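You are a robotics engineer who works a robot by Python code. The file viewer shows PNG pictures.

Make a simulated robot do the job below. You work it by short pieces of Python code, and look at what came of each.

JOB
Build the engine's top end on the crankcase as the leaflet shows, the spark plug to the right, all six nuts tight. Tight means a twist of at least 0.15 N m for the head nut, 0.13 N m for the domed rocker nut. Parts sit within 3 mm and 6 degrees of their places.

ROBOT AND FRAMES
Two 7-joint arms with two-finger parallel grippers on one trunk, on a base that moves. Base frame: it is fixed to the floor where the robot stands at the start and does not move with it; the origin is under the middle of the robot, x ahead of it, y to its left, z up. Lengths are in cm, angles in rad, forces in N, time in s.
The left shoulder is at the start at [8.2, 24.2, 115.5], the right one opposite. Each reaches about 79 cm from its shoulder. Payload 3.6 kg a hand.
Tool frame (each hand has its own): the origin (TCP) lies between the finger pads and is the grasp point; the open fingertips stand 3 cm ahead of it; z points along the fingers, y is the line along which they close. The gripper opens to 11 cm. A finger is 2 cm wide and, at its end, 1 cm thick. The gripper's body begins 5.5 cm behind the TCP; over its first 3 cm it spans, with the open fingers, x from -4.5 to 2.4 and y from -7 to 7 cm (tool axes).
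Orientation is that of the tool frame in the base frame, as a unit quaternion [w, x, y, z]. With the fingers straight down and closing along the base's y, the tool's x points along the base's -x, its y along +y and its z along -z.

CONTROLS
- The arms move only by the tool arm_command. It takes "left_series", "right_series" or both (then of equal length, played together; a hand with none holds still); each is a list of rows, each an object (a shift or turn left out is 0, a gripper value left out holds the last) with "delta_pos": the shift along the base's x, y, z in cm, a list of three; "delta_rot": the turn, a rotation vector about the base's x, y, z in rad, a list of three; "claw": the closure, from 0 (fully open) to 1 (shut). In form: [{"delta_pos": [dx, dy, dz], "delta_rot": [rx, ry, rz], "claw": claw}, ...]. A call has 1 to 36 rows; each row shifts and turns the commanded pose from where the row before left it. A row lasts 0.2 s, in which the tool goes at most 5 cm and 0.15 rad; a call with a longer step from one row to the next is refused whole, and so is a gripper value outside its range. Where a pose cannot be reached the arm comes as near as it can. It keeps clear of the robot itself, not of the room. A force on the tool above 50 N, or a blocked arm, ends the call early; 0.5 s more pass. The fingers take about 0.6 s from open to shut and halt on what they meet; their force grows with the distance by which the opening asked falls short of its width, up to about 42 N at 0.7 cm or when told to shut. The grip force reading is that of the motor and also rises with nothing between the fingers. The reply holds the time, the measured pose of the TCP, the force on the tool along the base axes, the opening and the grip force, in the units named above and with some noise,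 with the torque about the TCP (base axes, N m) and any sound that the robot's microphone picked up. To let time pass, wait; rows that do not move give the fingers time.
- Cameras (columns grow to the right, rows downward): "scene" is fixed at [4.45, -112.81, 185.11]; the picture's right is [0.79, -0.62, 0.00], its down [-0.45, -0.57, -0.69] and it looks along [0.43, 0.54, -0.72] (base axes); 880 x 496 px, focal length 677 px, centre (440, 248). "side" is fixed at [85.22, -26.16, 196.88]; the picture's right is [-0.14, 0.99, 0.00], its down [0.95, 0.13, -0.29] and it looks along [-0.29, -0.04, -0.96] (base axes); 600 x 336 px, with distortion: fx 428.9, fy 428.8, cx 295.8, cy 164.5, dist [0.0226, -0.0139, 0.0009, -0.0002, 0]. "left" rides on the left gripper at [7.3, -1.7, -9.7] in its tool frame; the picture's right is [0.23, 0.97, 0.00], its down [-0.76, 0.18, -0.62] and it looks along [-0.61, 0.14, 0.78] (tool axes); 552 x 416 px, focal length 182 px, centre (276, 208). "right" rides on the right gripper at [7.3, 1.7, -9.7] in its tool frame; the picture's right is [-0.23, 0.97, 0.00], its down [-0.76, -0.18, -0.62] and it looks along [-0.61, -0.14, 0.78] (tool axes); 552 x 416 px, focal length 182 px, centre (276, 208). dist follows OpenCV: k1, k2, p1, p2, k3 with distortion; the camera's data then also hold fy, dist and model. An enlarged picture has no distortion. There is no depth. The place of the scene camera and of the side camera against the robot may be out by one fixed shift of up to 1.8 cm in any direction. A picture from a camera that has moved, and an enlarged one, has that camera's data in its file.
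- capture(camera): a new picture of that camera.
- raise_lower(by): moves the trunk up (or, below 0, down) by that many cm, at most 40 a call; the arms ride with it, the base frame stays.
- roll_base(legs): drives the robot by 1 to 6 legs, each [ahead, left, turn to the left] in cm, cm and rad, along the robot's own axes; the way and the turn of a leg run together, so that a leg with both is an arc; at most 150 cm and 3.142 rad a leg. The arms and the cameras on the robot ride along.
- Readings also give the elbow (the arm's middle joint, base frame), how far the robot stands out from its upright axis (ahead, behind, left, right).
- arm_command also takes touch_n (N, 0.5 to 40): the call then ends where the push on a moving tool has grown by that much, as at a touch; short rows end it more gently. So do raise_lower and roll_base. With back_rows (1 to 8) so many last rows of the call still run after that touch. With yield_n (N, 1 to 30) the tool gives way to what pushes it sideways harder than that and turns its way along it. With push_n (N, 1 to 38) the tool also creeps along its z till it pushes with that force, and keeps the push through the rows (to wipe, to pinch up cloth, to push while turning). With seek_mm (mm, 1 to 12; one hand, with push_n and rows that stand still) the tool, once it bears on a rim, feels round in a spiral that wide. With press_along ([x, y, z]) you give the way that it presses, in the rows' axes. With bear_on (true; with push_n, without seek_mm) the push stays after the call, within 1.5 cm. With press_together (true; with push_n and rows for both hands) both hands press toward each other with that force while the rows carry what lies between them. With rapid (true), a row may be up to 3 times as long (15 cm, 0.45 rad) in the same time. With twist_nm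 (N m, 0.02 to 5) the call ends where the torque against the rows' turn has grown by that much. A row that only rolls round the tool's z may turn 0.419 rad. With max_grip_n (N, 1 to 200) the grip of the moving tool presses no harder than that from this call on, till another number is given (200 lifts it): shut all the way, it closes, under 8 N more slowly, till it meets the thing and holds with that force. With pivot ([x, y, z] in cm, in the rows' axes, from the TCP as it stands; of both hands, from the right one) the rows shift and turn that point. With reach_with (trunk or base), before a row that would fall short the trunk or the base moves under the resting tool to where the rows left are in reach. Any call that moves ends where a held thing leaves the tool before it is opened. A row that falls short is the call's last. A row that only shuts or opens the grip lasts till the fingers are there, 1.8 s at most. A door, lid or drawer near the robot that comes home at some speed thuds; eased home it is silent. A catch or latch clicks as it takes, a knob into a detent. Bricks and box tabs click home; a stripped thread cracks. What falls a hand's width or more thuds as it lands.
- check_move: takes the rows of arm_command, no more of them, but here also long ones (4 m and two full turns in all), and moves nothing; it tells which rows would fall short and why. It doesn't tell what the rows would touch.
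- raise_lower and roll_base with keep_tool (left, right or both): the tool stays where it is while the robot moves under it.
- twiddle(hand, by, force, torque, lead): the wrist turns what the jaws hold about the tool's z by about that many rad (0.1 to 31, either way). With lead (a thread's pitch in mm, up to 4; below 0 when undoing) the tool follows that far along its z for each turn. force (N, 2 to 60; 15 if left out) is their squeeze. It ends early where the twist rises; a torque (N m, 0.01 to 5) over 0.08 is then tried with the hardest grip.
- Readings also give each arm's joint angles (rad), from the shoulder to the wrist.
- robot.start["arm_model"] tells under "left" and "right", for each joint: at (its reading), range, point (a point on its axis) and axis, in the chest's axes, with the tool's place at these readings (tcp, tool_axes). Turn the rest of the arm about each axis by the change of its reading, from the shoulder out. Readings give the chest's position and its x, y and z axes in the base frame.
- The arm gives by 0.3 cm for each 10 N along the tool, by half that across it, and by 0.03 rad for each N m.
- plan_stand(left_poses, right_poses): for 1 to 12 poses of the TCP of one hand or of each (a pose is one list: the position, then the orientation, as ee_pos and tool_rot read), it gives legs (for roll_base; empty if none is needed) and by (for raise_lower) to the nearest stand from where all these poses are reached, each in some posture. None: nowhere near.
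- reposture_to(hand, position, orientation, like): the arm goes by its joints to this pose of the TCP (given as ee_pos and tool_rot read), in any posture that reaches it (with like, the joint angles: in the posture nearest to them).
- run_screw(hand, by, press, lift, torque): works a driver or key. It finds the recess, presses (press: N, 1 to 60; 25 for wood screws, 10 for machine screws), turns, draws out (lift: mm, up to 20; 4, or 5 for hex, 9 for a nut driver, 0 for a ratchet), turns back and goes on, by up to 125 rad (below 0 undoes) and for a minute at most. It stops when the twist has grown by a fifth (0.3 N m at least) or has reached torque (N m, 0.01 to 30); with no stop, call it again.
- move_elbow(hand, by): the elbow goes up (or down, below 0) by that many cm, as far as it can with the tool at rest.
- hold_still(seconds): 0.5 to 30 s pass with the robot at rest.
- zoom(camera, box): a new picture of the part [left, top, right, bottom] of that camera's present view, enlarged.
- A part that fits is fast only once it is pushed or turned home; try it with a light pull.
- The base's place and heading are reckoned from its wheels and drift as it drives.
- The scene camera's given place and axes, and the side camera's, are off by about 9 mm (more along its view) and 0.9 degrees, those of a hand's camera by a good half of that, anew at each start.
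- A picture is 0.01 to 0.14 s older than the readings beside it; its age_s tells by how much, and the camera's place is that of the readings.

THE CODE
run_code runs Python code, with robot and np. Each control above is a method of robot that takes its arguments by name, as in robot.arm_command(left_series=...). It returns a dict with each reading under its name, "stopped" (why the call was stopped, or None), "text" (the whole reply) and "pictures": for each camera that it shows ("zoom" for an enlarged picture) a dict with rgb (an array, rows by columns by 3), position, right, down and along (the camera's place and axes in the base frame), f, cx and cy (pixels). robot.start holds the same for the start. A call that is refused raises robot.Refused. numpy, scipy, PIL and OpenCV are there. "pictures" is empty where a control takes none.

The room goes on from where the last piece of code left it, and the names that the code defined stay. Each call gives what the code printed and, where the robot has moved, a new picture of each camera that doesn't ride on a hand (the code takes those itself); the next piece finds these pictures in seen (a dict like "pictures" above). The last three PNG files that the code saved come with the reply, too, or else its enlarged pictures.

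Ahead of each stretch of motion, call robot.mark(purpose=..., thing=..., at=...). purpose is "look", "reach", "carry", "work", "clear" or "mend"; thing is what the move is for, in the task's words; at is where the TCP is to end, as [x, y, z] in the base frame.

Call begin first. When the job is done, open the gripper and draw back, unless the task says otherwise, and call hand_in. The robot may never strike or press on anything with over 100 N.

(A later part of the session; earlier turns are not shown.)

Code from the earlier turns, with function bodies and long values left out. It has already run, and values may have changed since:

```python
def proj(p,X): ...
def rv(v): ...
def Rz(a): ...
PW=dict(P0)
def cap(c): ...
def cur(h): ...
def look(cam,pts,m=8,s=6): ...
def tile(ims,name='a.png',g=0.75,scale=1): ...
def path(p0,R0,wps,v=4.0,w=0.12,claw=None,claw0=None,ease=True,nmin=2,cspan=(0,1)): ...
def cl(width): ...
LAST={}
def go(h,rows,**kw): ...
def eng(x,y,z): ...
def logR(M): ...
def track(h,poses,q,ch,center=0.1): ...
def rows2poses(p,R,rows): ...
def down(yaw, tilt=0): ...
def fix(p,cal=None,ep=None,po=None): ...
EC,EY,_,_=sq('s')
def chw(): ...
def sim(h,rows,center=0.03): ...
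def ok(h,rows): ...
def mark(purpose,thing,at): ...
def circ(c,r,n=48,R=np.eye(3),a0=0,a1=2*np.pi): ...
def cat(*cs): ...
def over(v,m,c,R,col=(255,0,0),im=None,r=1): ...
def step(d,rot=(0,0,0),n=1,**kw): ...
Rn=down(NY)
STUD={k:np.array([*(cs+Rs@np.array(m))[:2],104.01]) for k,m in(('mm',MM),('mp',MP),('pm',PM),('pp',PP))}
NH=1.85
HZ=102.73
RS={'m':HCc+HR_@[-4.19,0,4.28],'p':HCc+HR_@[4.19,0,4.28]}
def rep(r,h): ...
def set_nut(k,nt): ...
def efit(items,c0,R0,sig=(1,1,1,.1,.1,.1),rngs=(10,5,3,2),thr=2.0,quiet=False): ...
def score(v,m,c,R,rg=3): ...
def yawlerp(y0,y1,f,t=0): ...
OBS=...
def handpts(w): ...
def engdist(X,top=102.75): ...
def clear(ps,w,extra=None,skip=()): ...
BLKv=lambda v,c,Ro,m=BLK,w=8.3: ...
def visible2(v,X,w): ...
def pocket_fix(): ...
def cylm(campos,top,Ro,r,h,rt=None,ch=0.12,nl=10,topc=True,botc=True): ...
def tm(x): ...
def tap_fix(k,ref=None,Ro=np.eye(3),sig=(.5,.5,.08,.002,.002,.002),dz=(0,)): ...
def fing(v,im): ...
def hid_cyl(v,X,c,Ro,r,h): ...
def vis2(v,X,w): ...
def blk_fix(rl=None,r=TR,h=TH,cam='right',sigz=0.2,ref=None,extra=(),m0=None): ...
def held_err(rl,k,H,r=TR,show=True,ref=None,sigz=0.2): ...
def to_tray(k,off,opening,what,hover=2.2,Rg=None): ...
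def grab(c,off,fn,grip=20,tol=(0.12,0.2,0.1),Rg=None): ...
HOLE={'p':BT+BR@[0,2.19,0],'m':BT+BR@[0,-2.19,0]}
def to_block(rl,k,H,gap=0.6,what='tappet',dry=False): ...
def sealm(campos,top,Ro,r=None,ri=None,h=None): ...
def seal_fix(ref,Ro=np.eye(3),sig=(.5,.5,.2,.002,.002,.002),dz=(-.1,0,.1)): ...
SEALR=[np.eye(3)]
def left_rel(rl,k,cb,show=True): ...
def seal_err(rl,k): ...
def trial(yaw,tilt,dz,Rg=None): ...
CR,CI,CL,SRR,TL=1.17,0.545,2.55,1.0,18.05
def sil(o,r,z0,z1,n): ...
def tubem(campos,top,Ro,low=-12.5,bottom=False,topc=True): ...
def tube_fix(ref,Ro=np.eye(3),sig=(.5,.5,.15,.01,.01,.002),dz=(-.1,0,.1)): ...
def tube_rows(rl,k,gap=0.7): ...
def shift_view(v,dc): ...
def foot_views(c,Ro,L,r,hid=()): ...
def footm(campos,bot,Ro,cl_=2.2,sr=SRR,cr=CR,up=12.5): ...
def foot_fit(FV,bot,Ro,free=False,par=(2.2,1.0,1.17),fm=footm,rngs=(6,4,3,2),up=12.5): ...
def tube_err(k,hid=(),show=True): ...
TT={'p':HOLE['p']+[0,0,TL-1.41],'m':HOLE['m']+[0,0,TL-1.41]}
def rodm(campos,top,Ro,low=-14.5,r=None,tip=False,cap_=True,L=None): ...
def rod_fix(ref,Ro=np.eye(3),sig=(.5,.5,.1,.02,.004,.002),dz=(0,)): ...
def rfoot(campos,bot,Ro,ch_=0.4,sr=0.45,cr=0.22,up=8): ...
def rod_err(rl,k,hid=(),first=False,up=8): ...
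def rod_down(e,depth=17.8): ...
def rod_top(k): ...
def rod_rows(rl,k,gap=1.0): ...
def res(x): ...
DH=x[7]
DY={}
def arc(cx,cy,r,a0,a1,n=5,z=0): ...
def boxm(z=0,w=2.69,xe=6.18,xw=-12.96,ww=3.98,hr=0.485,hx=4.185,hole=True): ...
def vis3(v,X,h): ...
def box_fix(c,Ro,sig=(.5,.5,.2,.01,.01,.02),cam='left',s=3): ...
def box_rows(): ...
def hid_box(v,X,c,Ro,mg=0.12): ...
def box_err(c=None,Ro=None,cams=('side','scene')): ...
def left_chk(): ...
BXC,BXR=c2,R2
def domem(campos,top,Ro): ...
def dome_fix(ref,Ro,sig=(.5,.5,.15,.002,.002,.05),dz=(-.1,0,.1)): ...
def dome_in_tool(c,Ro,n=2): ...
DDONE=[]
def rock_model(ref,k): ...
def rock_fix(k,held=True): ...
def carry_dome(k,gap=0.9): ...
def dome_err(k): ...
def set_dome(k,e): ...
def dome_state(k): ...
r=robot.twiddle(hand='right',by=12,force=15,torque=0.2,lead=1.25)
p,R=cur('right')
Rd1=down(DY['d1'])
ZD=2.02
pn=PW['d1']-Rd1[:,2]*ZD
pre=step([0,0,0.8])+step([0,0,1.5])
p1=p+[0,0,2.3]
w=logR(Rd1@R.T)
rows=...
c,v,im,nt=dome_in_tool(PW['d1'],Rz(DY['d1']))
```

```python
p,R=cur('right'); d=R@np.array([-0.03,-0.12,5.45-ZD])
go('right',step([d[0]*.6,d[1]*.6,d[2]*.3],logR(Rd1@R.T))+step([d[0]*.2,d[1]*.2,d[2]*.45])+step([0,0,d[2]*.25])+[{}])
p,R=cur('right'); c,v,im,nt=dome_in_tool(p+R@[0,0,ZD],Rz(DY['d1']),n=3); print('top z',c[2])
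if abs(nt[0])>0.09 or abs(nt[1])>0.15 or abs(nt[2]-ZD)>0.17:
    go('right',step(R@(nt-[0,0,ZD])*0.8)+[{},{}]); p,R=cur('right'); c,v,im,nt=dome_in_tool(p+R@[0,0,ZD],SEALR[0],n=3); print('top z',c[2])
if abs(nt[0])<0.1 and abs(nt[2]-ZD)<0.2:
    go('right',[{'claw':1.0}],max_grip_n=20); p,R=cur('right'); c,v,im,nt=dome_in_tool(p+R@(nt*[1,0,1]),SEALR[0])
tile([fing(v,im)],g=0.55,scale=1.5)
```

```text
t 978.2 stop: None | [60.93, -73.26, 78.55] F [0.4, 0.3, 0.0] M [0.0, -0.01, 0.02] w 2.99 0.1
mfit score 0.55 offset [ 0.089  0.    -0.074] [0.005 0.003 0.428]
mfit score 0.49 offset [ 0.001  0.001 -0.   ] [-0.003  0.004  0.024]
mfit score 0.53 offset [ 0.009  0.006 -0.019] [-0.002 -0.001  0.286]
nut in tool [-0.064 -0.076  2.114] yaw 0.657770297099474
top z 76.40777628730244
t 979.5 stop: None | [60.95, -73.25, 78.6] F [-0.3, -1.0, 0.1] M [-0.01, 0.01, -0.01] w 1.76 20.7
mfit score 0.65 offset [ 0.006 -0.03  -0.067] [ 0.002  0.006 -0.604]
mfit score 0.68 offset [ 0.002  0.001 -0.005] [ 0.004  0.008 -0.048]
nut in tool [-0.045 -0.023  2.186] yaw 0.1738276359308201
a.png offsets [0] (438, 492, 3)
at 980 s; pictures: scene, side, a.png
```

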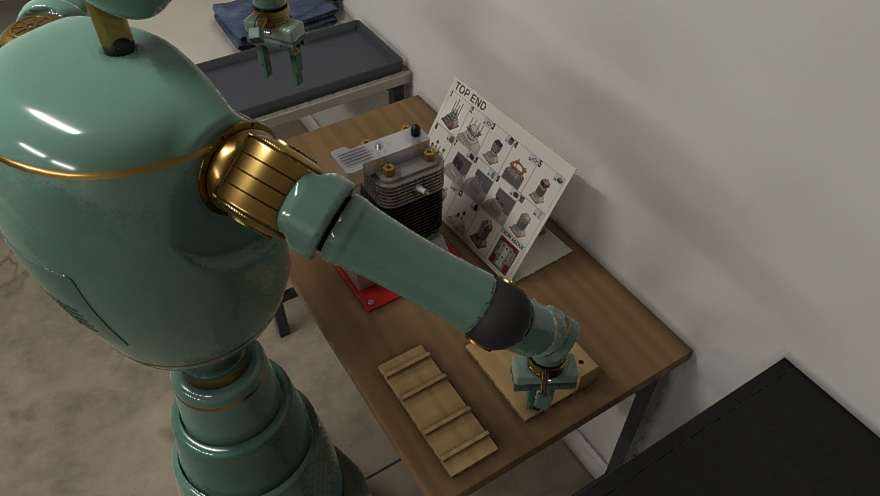

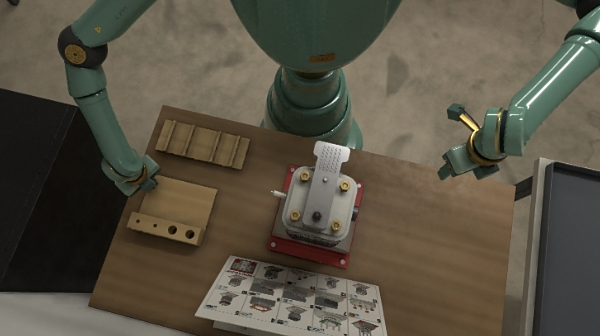

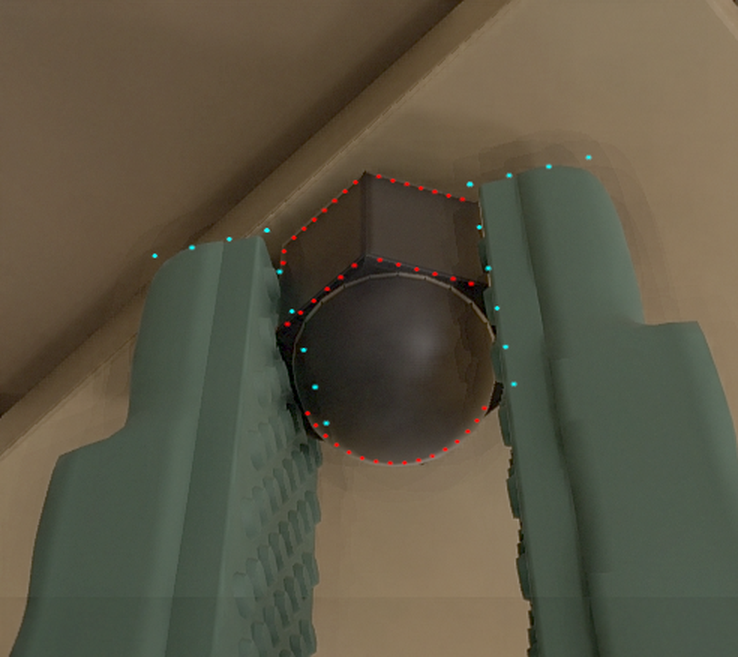

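```python
nt=np.array([-0.02,-0.01,2.14])
def carry_dome(k,gap=0.95):
    p,R=cur('right'); pT=RS[k]+[0,0,DH+gap]-Rn@nt; zc=pT[2]+1.8
    rows=path(p,R,[(p+[0,0,3.5],R),(p+[0.2,2,8.5],R),([61.5,-56,101],Rn),([61,-39,zc-0.3],Rn),(pT+[0,-4,1.8],Rn),(pT+[0,-0.6,1.0],Rn),(pT,Rn)],v=4.2)
    assert ok('right',rows); sim('right',rows); ps=rows2poses(p,R,rows); assert clear(ps,1.8,extra=np.array([[0,0,3.7]]),skip=('d1','d2','rsm','rsp'))>1.0
    mark('carry','domed rocker nut',pT-[0,0,gap+0.5]); go('right',rows)
carry_dome('m'); e,im=dome_err('m')
if np.hypot(e[0],e[1])<0.5 and e[2]<-0.4: e=set_dome('m',e)
else: tile([im],g=0.7)
```

```text
model: err 0.00 margin 0.46 [ 1.48  0.29 -1.52  1.61  2.07 -1.94  1.25]
clearances {'engine': (5.2, 17), 'domep': (5.5, 17)}
t 983.7 stop: None | [60.93, -24.24, 111.48] F [0.5, 0.0, -1.0] M [-0.02, -0.01, 0.02] w 1.75 20.7
mfit score 0.67 offset [0.049 0.182 0.012] [ 0.029  0.025 -0.048]
stud - nut bottom (tool) [-0.144  0.009  0.876]
t 984.3 stop: None | [61.08, -24.09, 110.78] F [-0.6, 0.0, -0.3] M [-0.04, 0.0, 0.0] w 1.75 20.5
mfit score 0.68 offset [-0.014  0.25  -0.048] [ 0.055  0.035 -0.14 ]
stud - nut bottom (tool) [0.018 0.056 0.157]
t 985.4 stop: stopped in row 3 (right hand): the force on the tool changed by as much as was asked; the commanded pose now lies on the row's line, as far along as the tool got | [61.02, -24.22, 110.59] F [0.7, 0.7, -1.1] M [0.03, -0.03, 0.03] w 1.75 20.6
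mfit score 0.69 offset [ 0.092  0.119 -0.056] [ 0.033  0.012 -0.149]
stud - nut bottom (tool) [ 0.007  0.007 -0.02 ]
a.png offsets [  0 948] (900, 1908, 3)
at 985 s; pictures: scene, side, a.png
```

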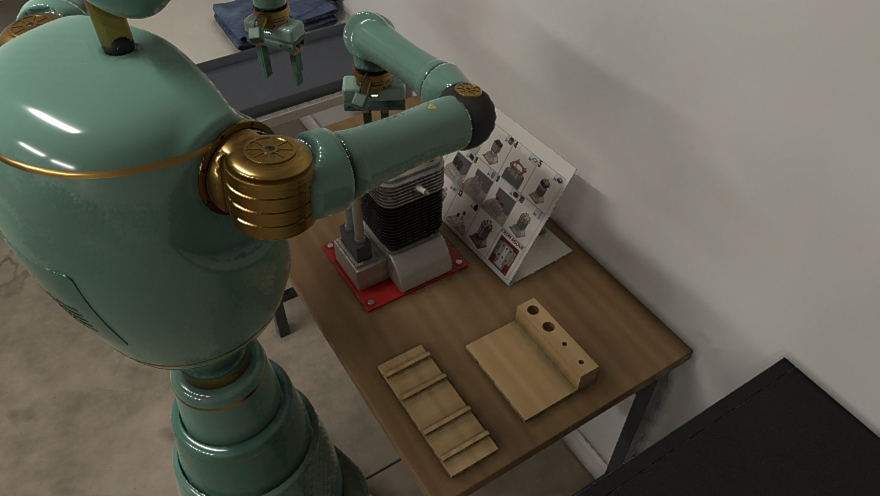

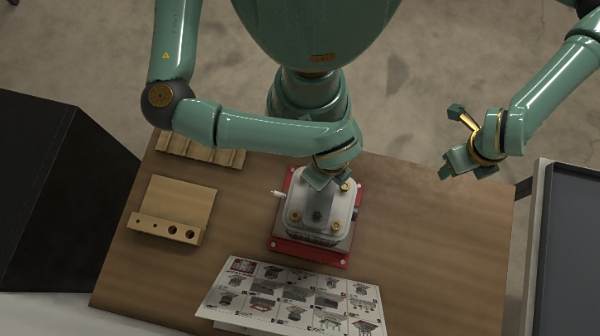

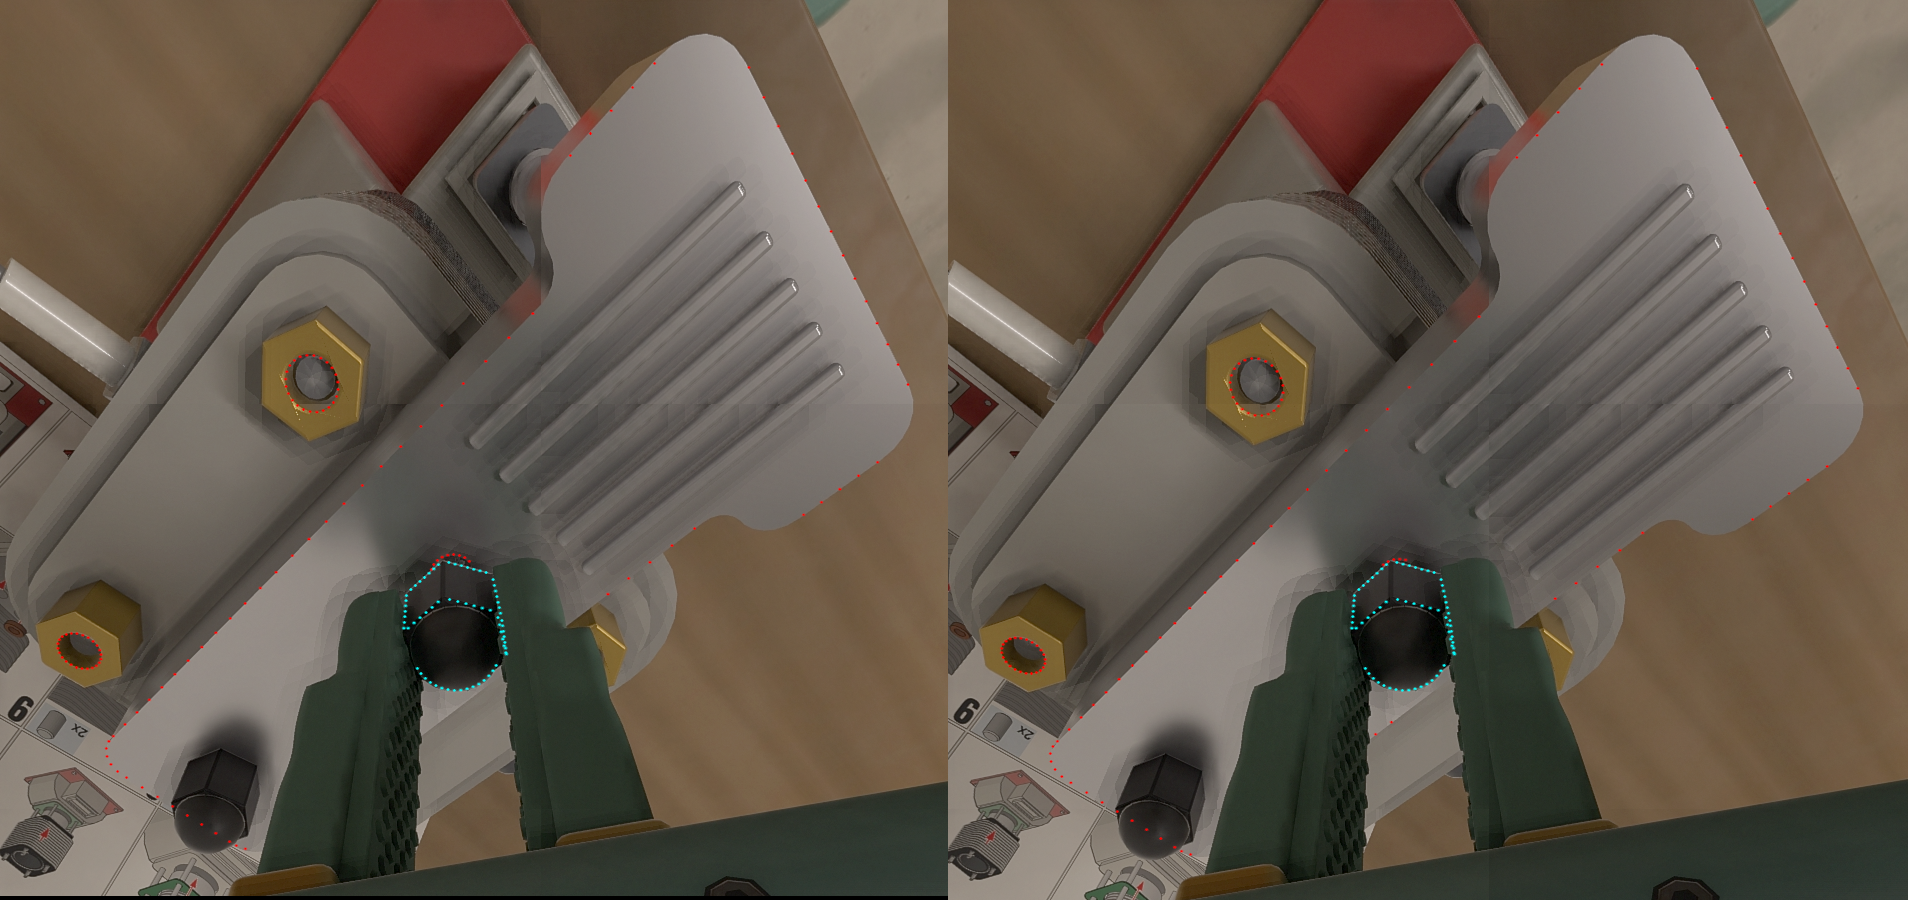

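```python
r=go('right',step([0,0,-0.15],n=3)+step([0,0,-0.6],n=5),touch_n=5); e,im=dome_err('m'); tile([im],g=0.7)
```

```text
t 987.2 stop: None | [61.14, -24.2, 110.01] F [2.9, -0.9, 3.2] M [-0.05, 0.02, 0.03] w 1.76 20.6
mfit score 0.68 offset [ 0.125  0.139 -0.109] [ 0.034  0.024 -0.207]
stud - nut bottom (tool) [ 0.082  0.044 -0.654]
a.png offsets [0] (932, 996, 3)
at 987 s; pictures: scene, side, a.png
```

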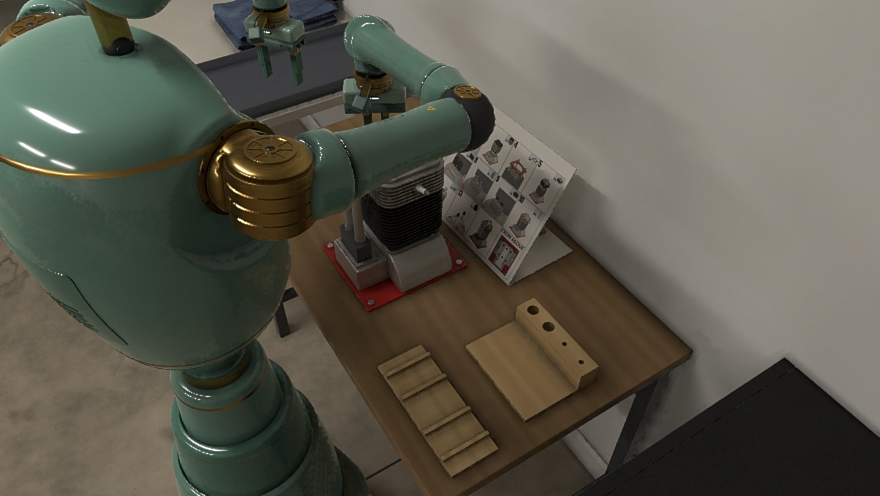

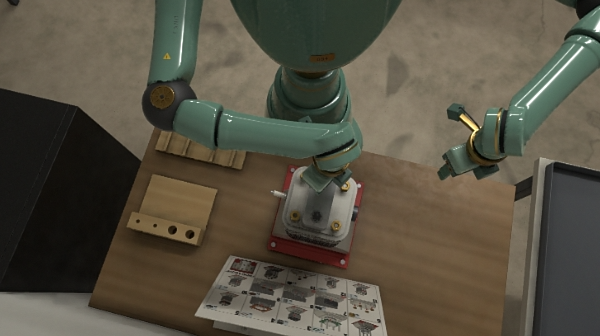

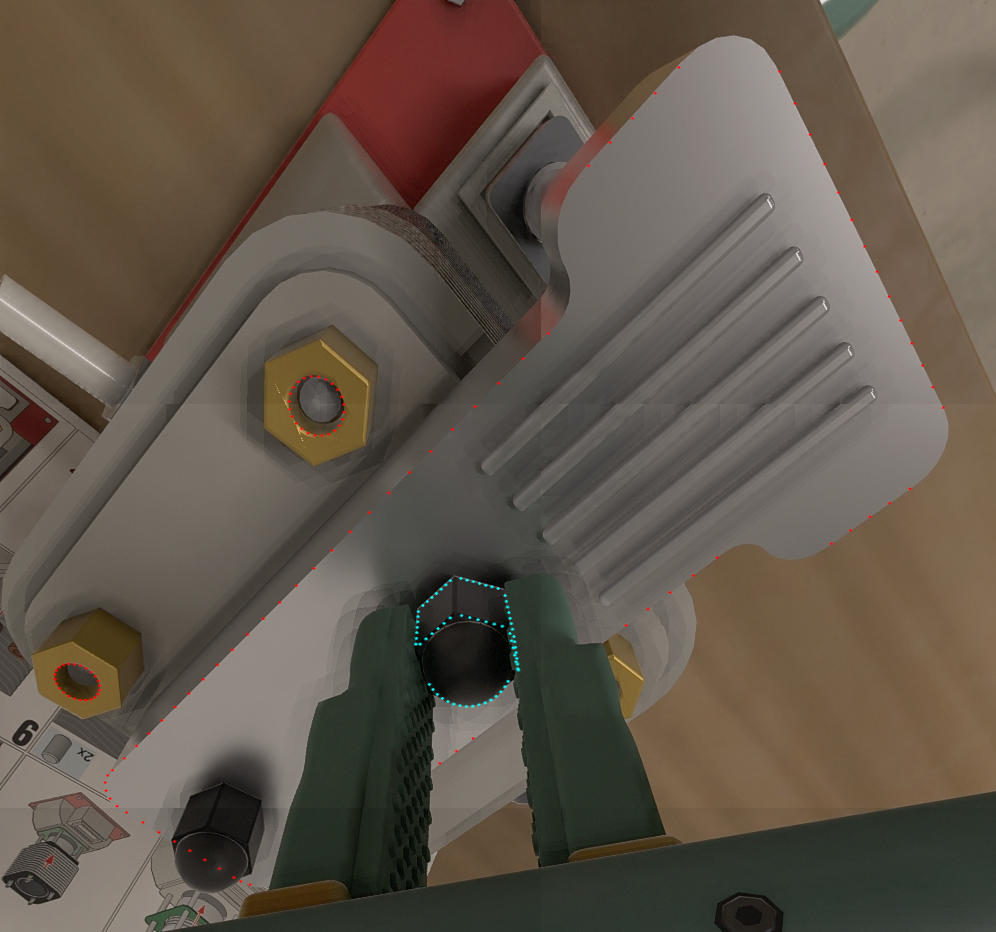

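```python
p,R=cur('right'); mark('work','domed rocker nut',p-[0,0,0.5])
r=robot.twiddle(hand='right',by=31,force=15,torque=0.2,lead=1.25); rep(r,'right'); dome_state('m')
```

```text
t 1053.4 stop: None | [61.09, -24.06, 109.6] F [-0.9, -0.8, 0.3] M [0.04, 0.02, 0.02] w 2.89 0.0
   > fingers rolled: 20.944
   > strokes: 8
mfit score 0.53 offset [ 0.022  0.062 -0.06 ] [ 0.004 -0.007 -0.047]
score 0.48 nut - stud top [0.012 0.003 0.638] gap to box 0.18 yaw 46.83299313013251 in tool [-0.085 -0.055  2.001]
a.png offsets [  0 492] (438, 984, 3)
at 1053 s; pictures: scene, side, a.png
```

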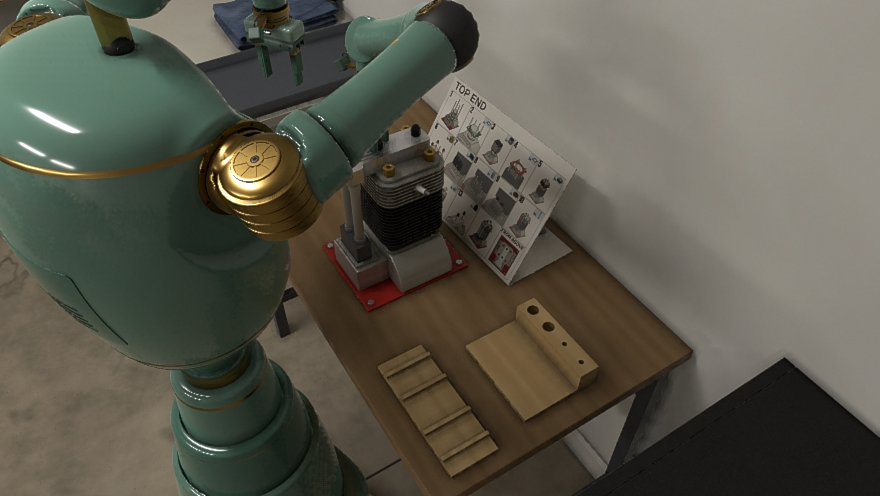

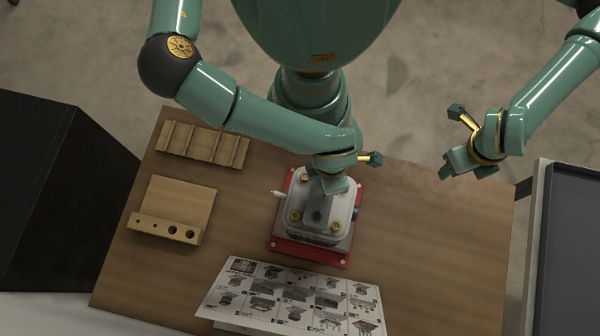

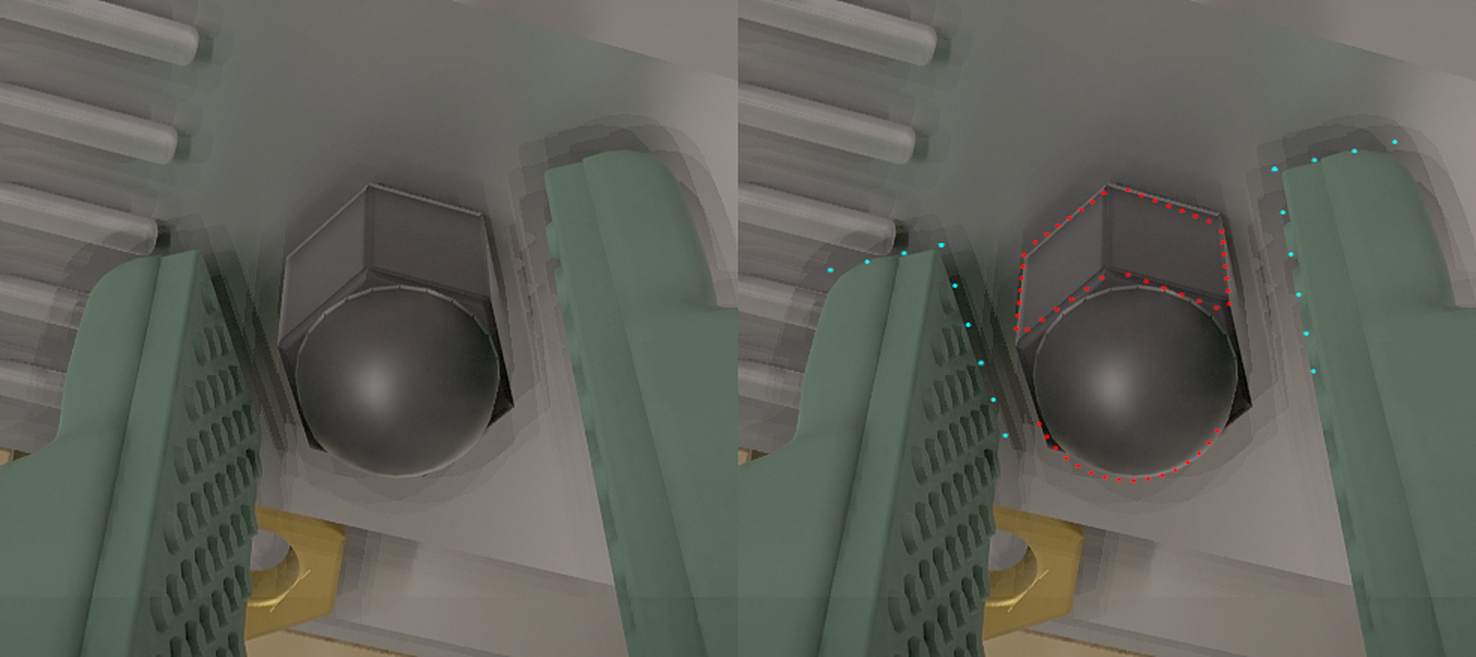

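```python
r=robot.twiddle(hand='right',by=12,force=15,torque=0.2,lead=1.25); rep(r,'right'); print(r['right_joint angles']); dome_state('m')
```

```text
t 1090.3 stop: the twist at the wrist rose to the torque asked for | [61.12, -24.28, 109.53] F [-0.6, -0.6, 0.3] M [-0.04, 0.0, 0.0] w 2.81 0.0
   > fingers rolled: 4.206
   > strokes: 5
[1.576, 0.279, -1.709, 1.587, 2.061, -1.719, 0.531]
mfit score 0.55 offset [ 0.115  0.168 -0.001] [-0.027  0.041 -0.227]
score 0.58 nut - stud top [ 0.045 -0.008  0.478] gap to box 0.02 yaw 30.94720419723564 in tool [-0.092  0.005  2.035]
a.png offsets [  0 492] (438, 984, 3)
at 1090 s; pictures: scene, side, a.png
```

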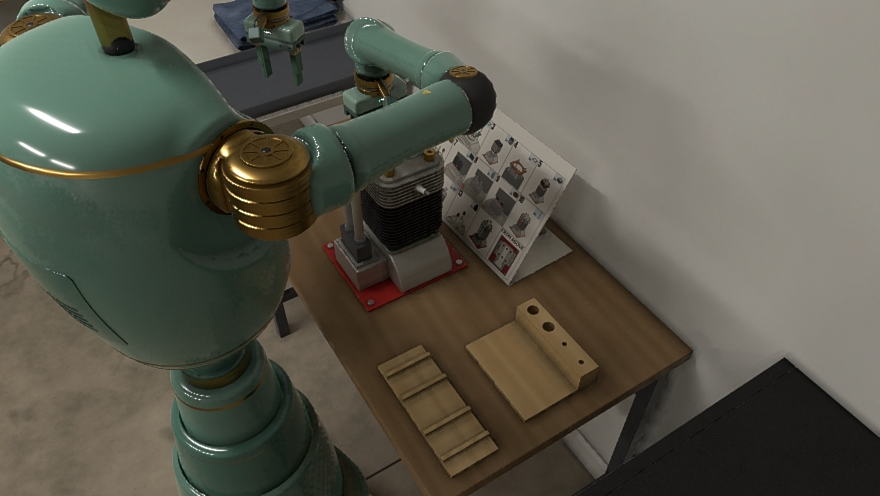

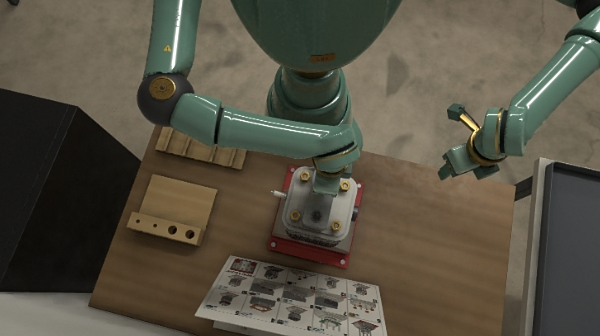

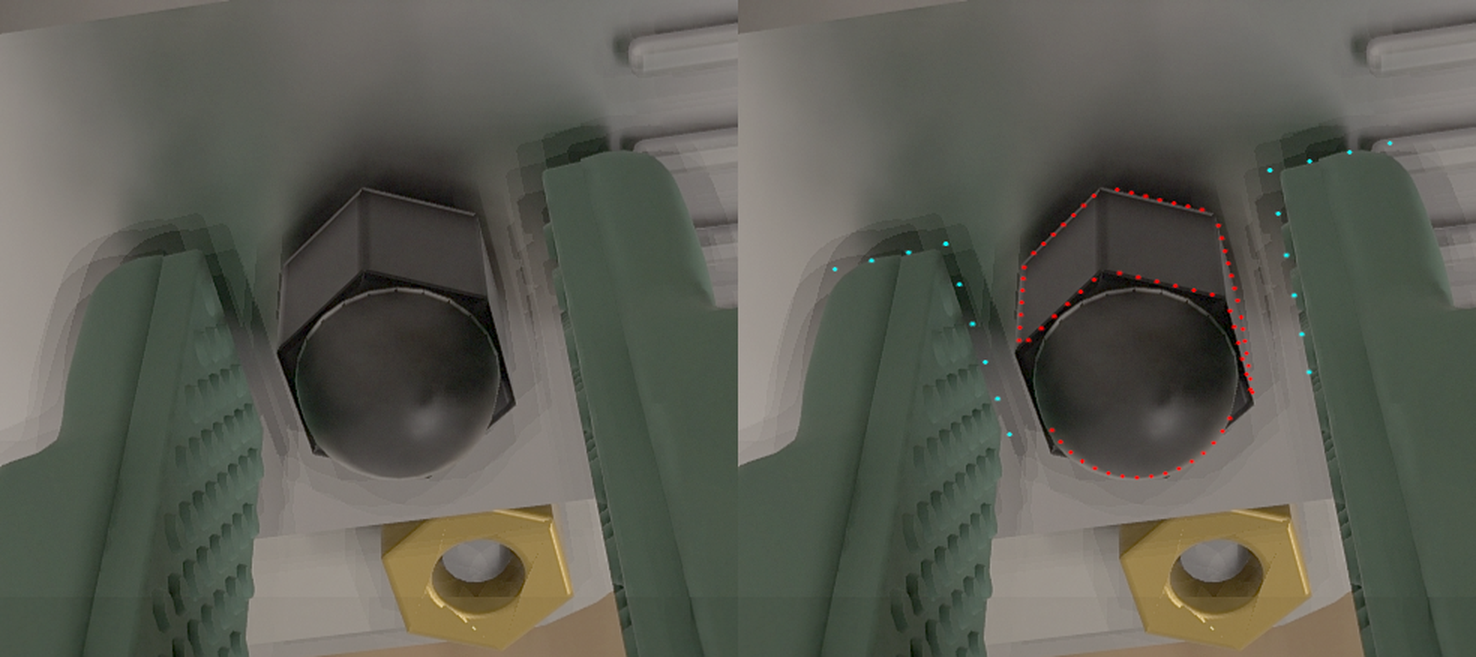

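```python
DDONE.append('m'); p,R=cur('right'); sc=fix(cap('scene')); q=np.array(LAST['right_joint angles'])
print(proj(sc,np.array([TT['p'],TT['m'],HOLE['p'],HOLE['m'],BXC])).round())
for tgt in([50,-62,112],[46,-72,108],[56,-48,118],[56,-42,124],[44,-76,100]):
    pre=step([0,0,0.8])+step([0,0,1.5]); p1=p+[0,0,2.3]
    rows=pre+path(p1,R,[(p1+[-0.2,-2,1.2],R),((p1+np.array(tgt))/2+[3,0,3],R),(tgt,R)],v=4.2,claw=0.0,claw0=cl(2.85),cspan=(0.25,1))
    qs,es,El=track('right',rows2poses(p,R,rows),q,chw(),0.03); print(tgt,len(rows),ok('right',rows),'elbow',El[-1].round(),proj(sc,[El[-1],np.array(tgt)+[0,0,22],tgt]).round().tolist(),es.max().round(2))
```

```text
[[343. 167.]
 [353. 179.]
 [350. 228.]
 [360. 240.]
 [398. 141.]]
[50, -62, 112] 14 True elbow [ 33. -85. 134.] [[486.0, 323.0], [465.0, 146.0], [460.0, 264.0]] 0.0
[46, -72, 108] 17 True elbow [ 22. -86. 136.] [[395.0, 377.0], [492.0, 224.0], [482.0, 335.0]] 0.0
[56, -48, 118] 11 True elbow [ 49. -76. 137.] [[541.0, 186.0], [435.0, 44.0], [434.0, 170.0]] 0.0
[56, -42, 124] 10 True elbow [ 53. -71. 142.] [[533.0, 119.0], [408.0, -14.0], [411.0, 122.0]] 0.0
[44, -76, 100] 18 True elbow [ 24. -86. 138.] [[415.0, 350.0], [497.0, 295.0], [486.0, 392.0]] 0.0
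at 1090 s; pictures: scene, side
```

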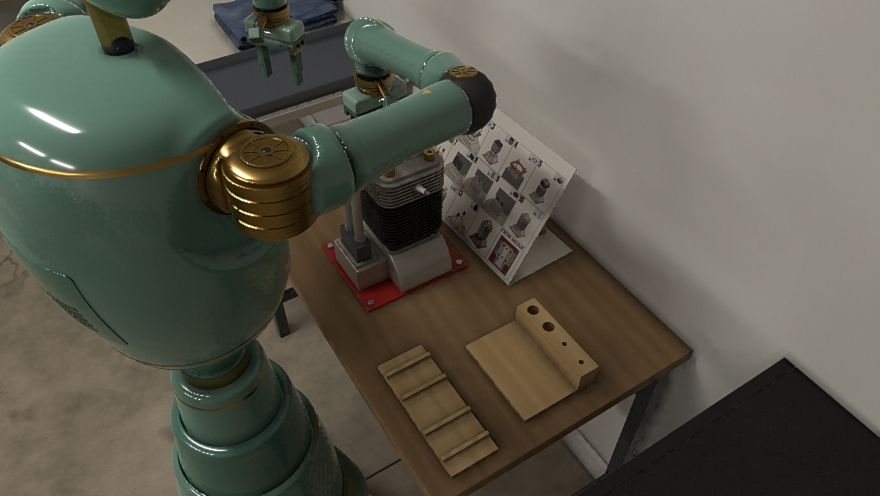

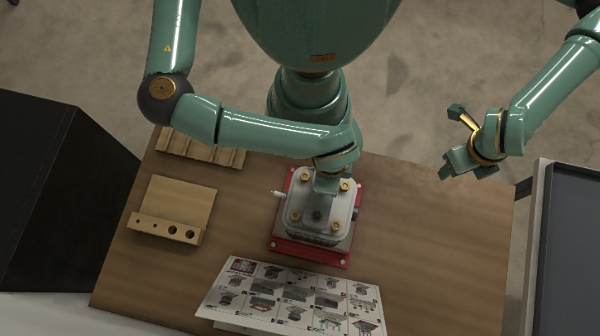

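```python
tgt=np.array([47,-70,109.]); pre=step([0,0,0.8])+step([0,0,1.5]); p1=p+[0,0,2.3]
rows=pre+path(p1,R,[(p1+[-0.2,-2,1.2],R),((p1+tgt)/2+[3,0,3],R),(tgt,R)],v=4.2,claw=0.0,claw0=cl(2.85),cspan=(0.25,1))
assert ok('right',rows); mark('clear','domed rocker nut',tgt); go('right',rows,max_grip_n=200)
X=np.array([eng(a,b,z) for a in(-14,9) for b in(-12,10) for z in(76,109)])
v1=look('scene',X,3,6); v2=look('side',X,3,6); tile([v1,v2],'a.png',g=0.7)
v3=look('right',X,6,4); tile([v3],'b.png',g=0.7); print(cur('right'))
```

```text
t 1093.9 stop: None | [46.98, -70.04, 108.92] F [-0.5, 0.3, 1.1] M [0.01, -0.02, -0.03] w 11.0 0.1
a.png offsets [   0 1002] (1338, 1794, 3)
b.png offsets [0] (664, 536, 3)
(array([ 46.847, -70.074, 109.053]), array([[-0.01 , -1.   , -0.002],
       [-1.   ,  0.01 , -0.002],
       [ 0.002,  0.002, -1.   ]]))
at 1094 s; pictures: scene, side, a.png, b.png
```

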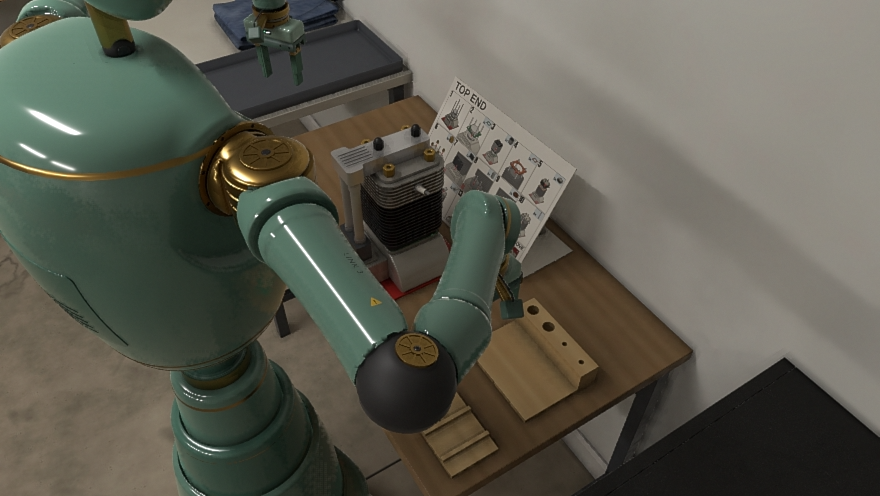

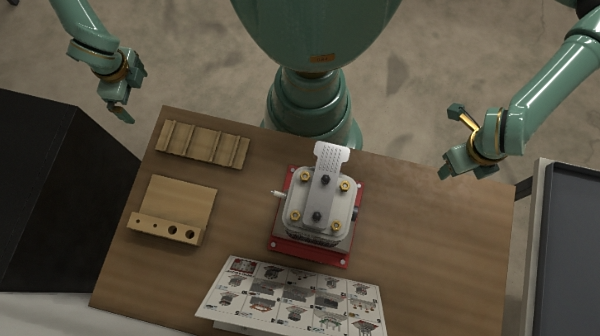

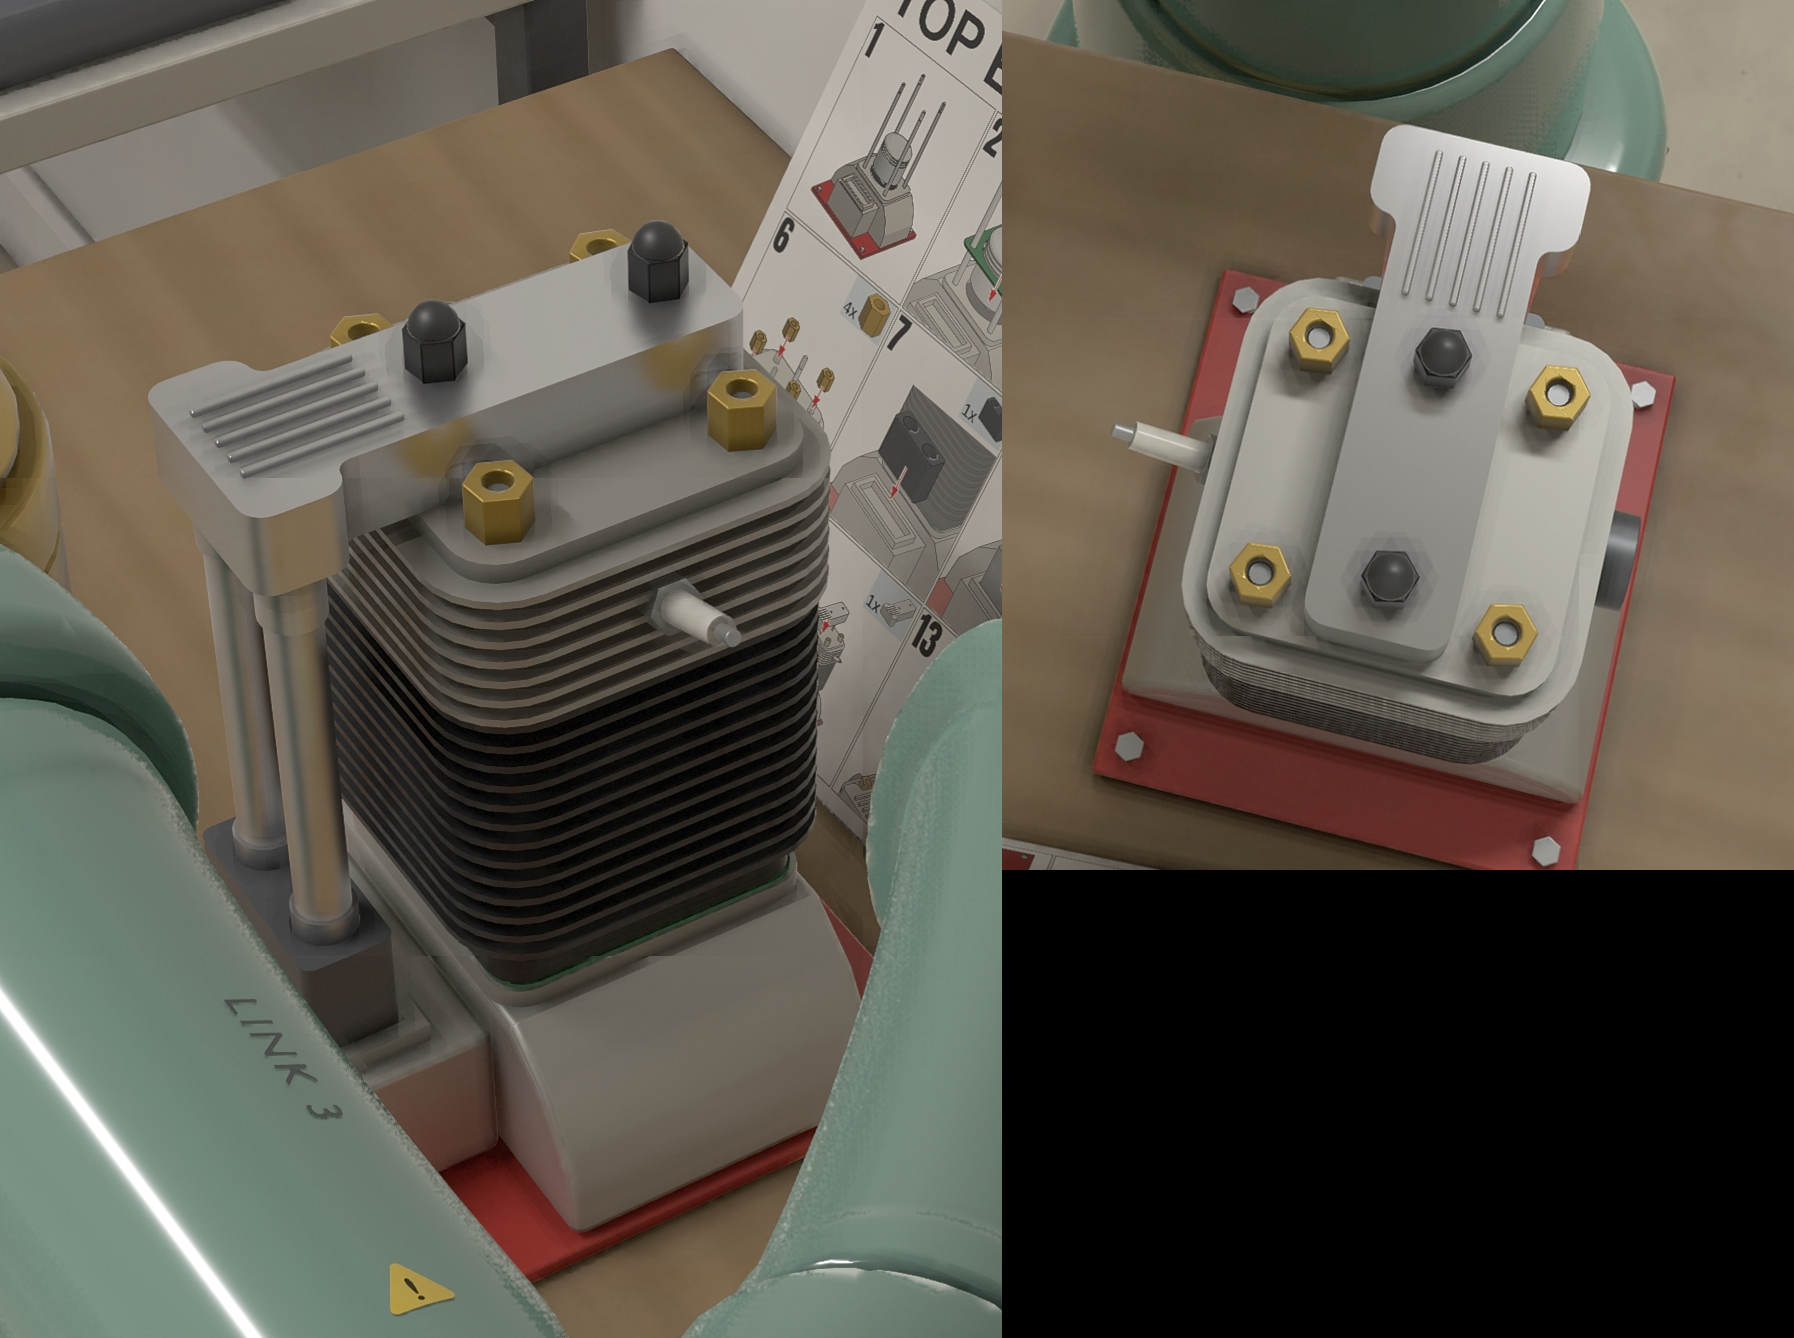

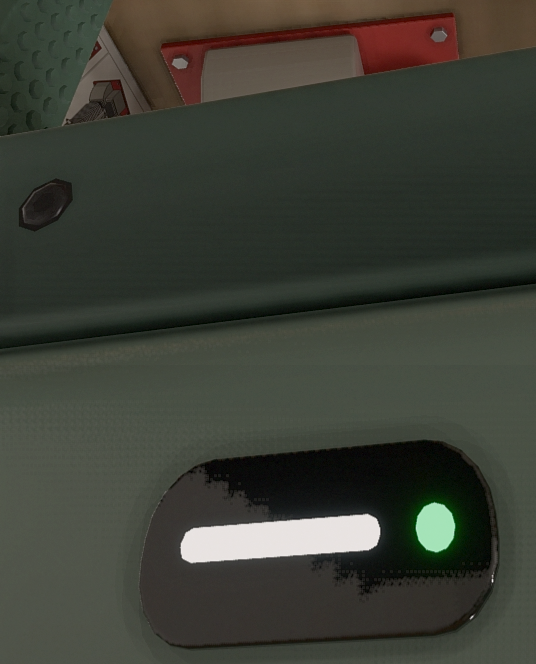

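```python
c2,R2=box_err(BXC,BXR)
v=v1; im=v['rgb'].copy(); cp=fix(v)['position']
for k in'pm':
    b=HOLE[k]-[0,0,1.41]; o=cp-b; a=np.arctan2(o[1],o[0])
    m=cat(sil(o,1.0,4,14,20),sil(o,1.189,15.8,16.8,4),circ([0,0,2.42],1.189,14,a0=a-1.3,a1=a+1.4),circ([0,0,TL-2.42],1.189,12,a0=a-1.2,a1=a+1.3))
    if k=='p': kk=~hid_cyl(v,b+m[0],TT['m'],np.eye(3),1.1,17)&~hid_box(v,b+m[0],c2,R2); m=(m[0][kk],m[1][kk])
    c,Ro=efit([(v,m)],b,np.eye(3),sig=(.15,.15,.15,.01,.01,.001),rngs=(6,4,3,2),quiet=True); print('tube',k,'foot off',c-b,'lean deg',np.degrees(Ro[:2,2])); im=over(v,m,c,Ro,(0,255,255),im)
for k in RS:
    best=None
    for a in range(0,60,10):
        c0=np.array([RS[k][0],RS[k][1],c2[2]+DH]); Ro=Rz(np.radians(a)); it=[(w,domem(fix(w)['position'],c0,Ro)) for w in(v1,v2)]
        c,Ro=efit(it,c0,Ro,sig=(.2,.2,.2,.001,.001,.1),rngs=(5,3,2),quiet=True); s_=sum(score(w,m,c,Ro) for w,m in it)
        if best is None or s_>best[0]: best=(s_,c,Ro,it[0][1])
    print('domed nut',k,'off seat',best[1]-c0); im=over(v,best[3],best[1],best[2],(255,0,0),im)
for k in STUD:
    m=circ([0,0,0],0.53,24); c0=np.array([*STUD[k][:2],HZ+NH]); c,_=efit([(v2,m)]+([(v1,m)] if k[-1]=='m' else []),c0,np.eye(3),sig=(.2,.2,.2,.001,.001,.001),rngs=(4,3,2),quiet=True); print('head nut',k,'off',c-c0)
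tile([im[150:1050,100:900]],'b.png',g=0.7,scale=1.2)
```

```text
side head offset [-0.011 -0.009 -0.   ]
scene head offset [-0.088 -0.086 -0.   ]
n 193 med 0.12 vs readings [0.003 0.008 0.067] [-0.032 -0.065 -0.061]
 stud m - hole bottom [-0.026  0.061  4.121]
 stud p - hole bottom [-0.026  0.084  4.113]
 rot to go [-0.163  0.056  0.155]
a.png offsets [  0 462] (630, 1164, 3)
tube p foot off [ 0.009 -0.084 -0.071] lean deg [-0.023 -0.001]
tube m foot off [0.078 0.017 0.02 ] lean deg [-0.329 -0.643]
domed nut m off seat [ 0.036  0.025 -0.075]
domed nut p off seat [ 0.019 -0.007 -0.065]
head nut mm off [-0.073 -0.029 -0.045]
head nut mp off [-0.046 -0.016  0.009]
head nut pm off [-0.034 -0.011 -0.068]
head nut pp off [-0.005 -0.009  0.005]
b.png offsets [0] (900, 800, 3)
at 1094 s; pictures: a.png, b.png
```

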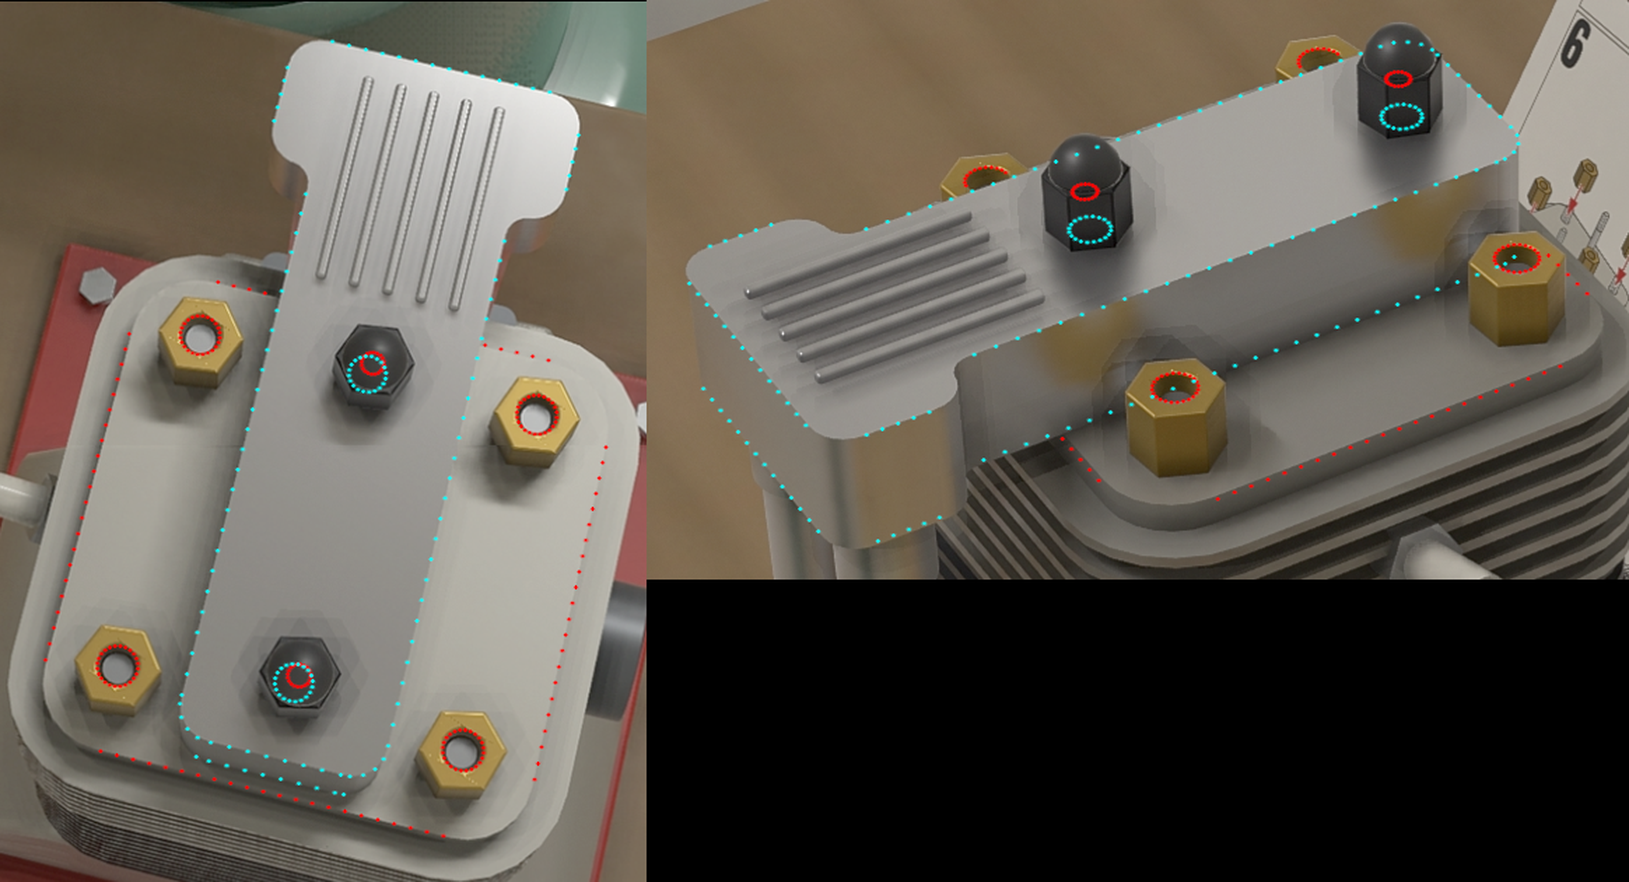

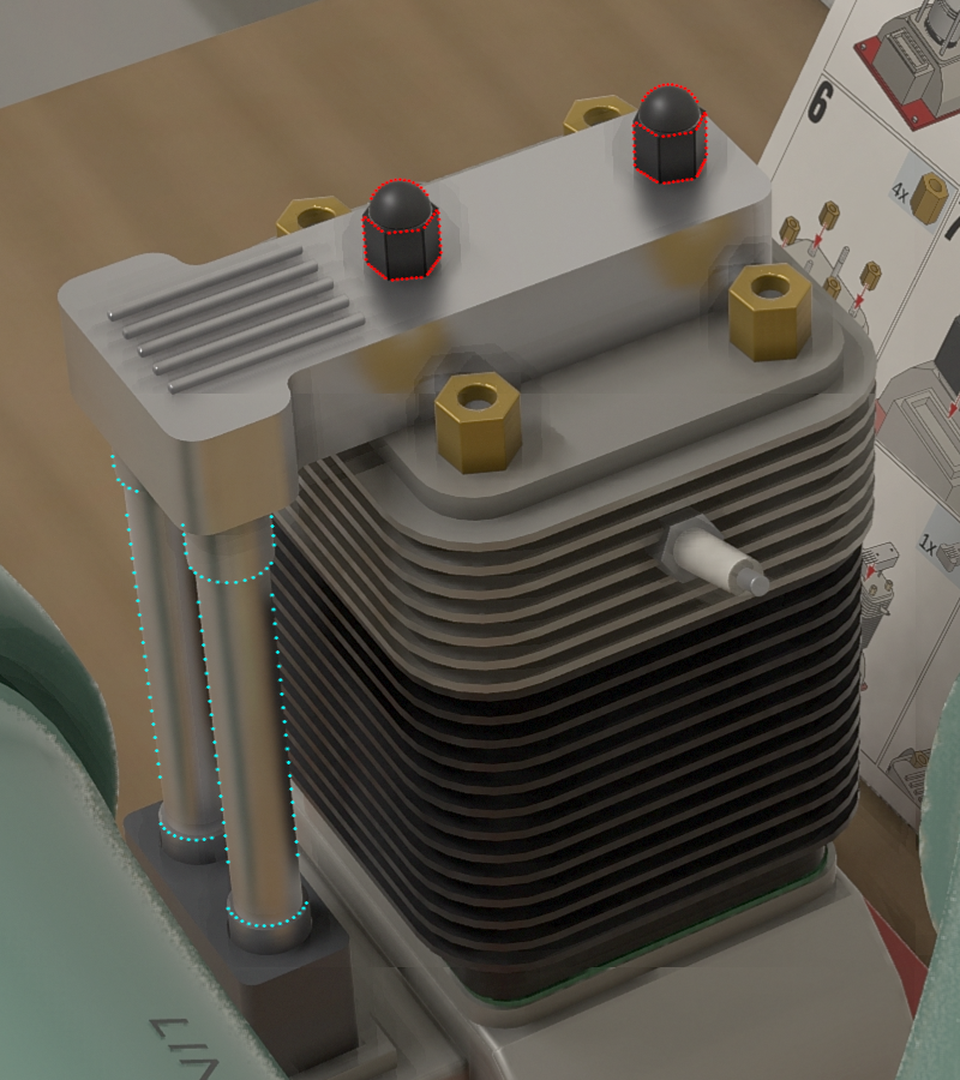

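Request:
hand_in()

```text
Handed in.
```

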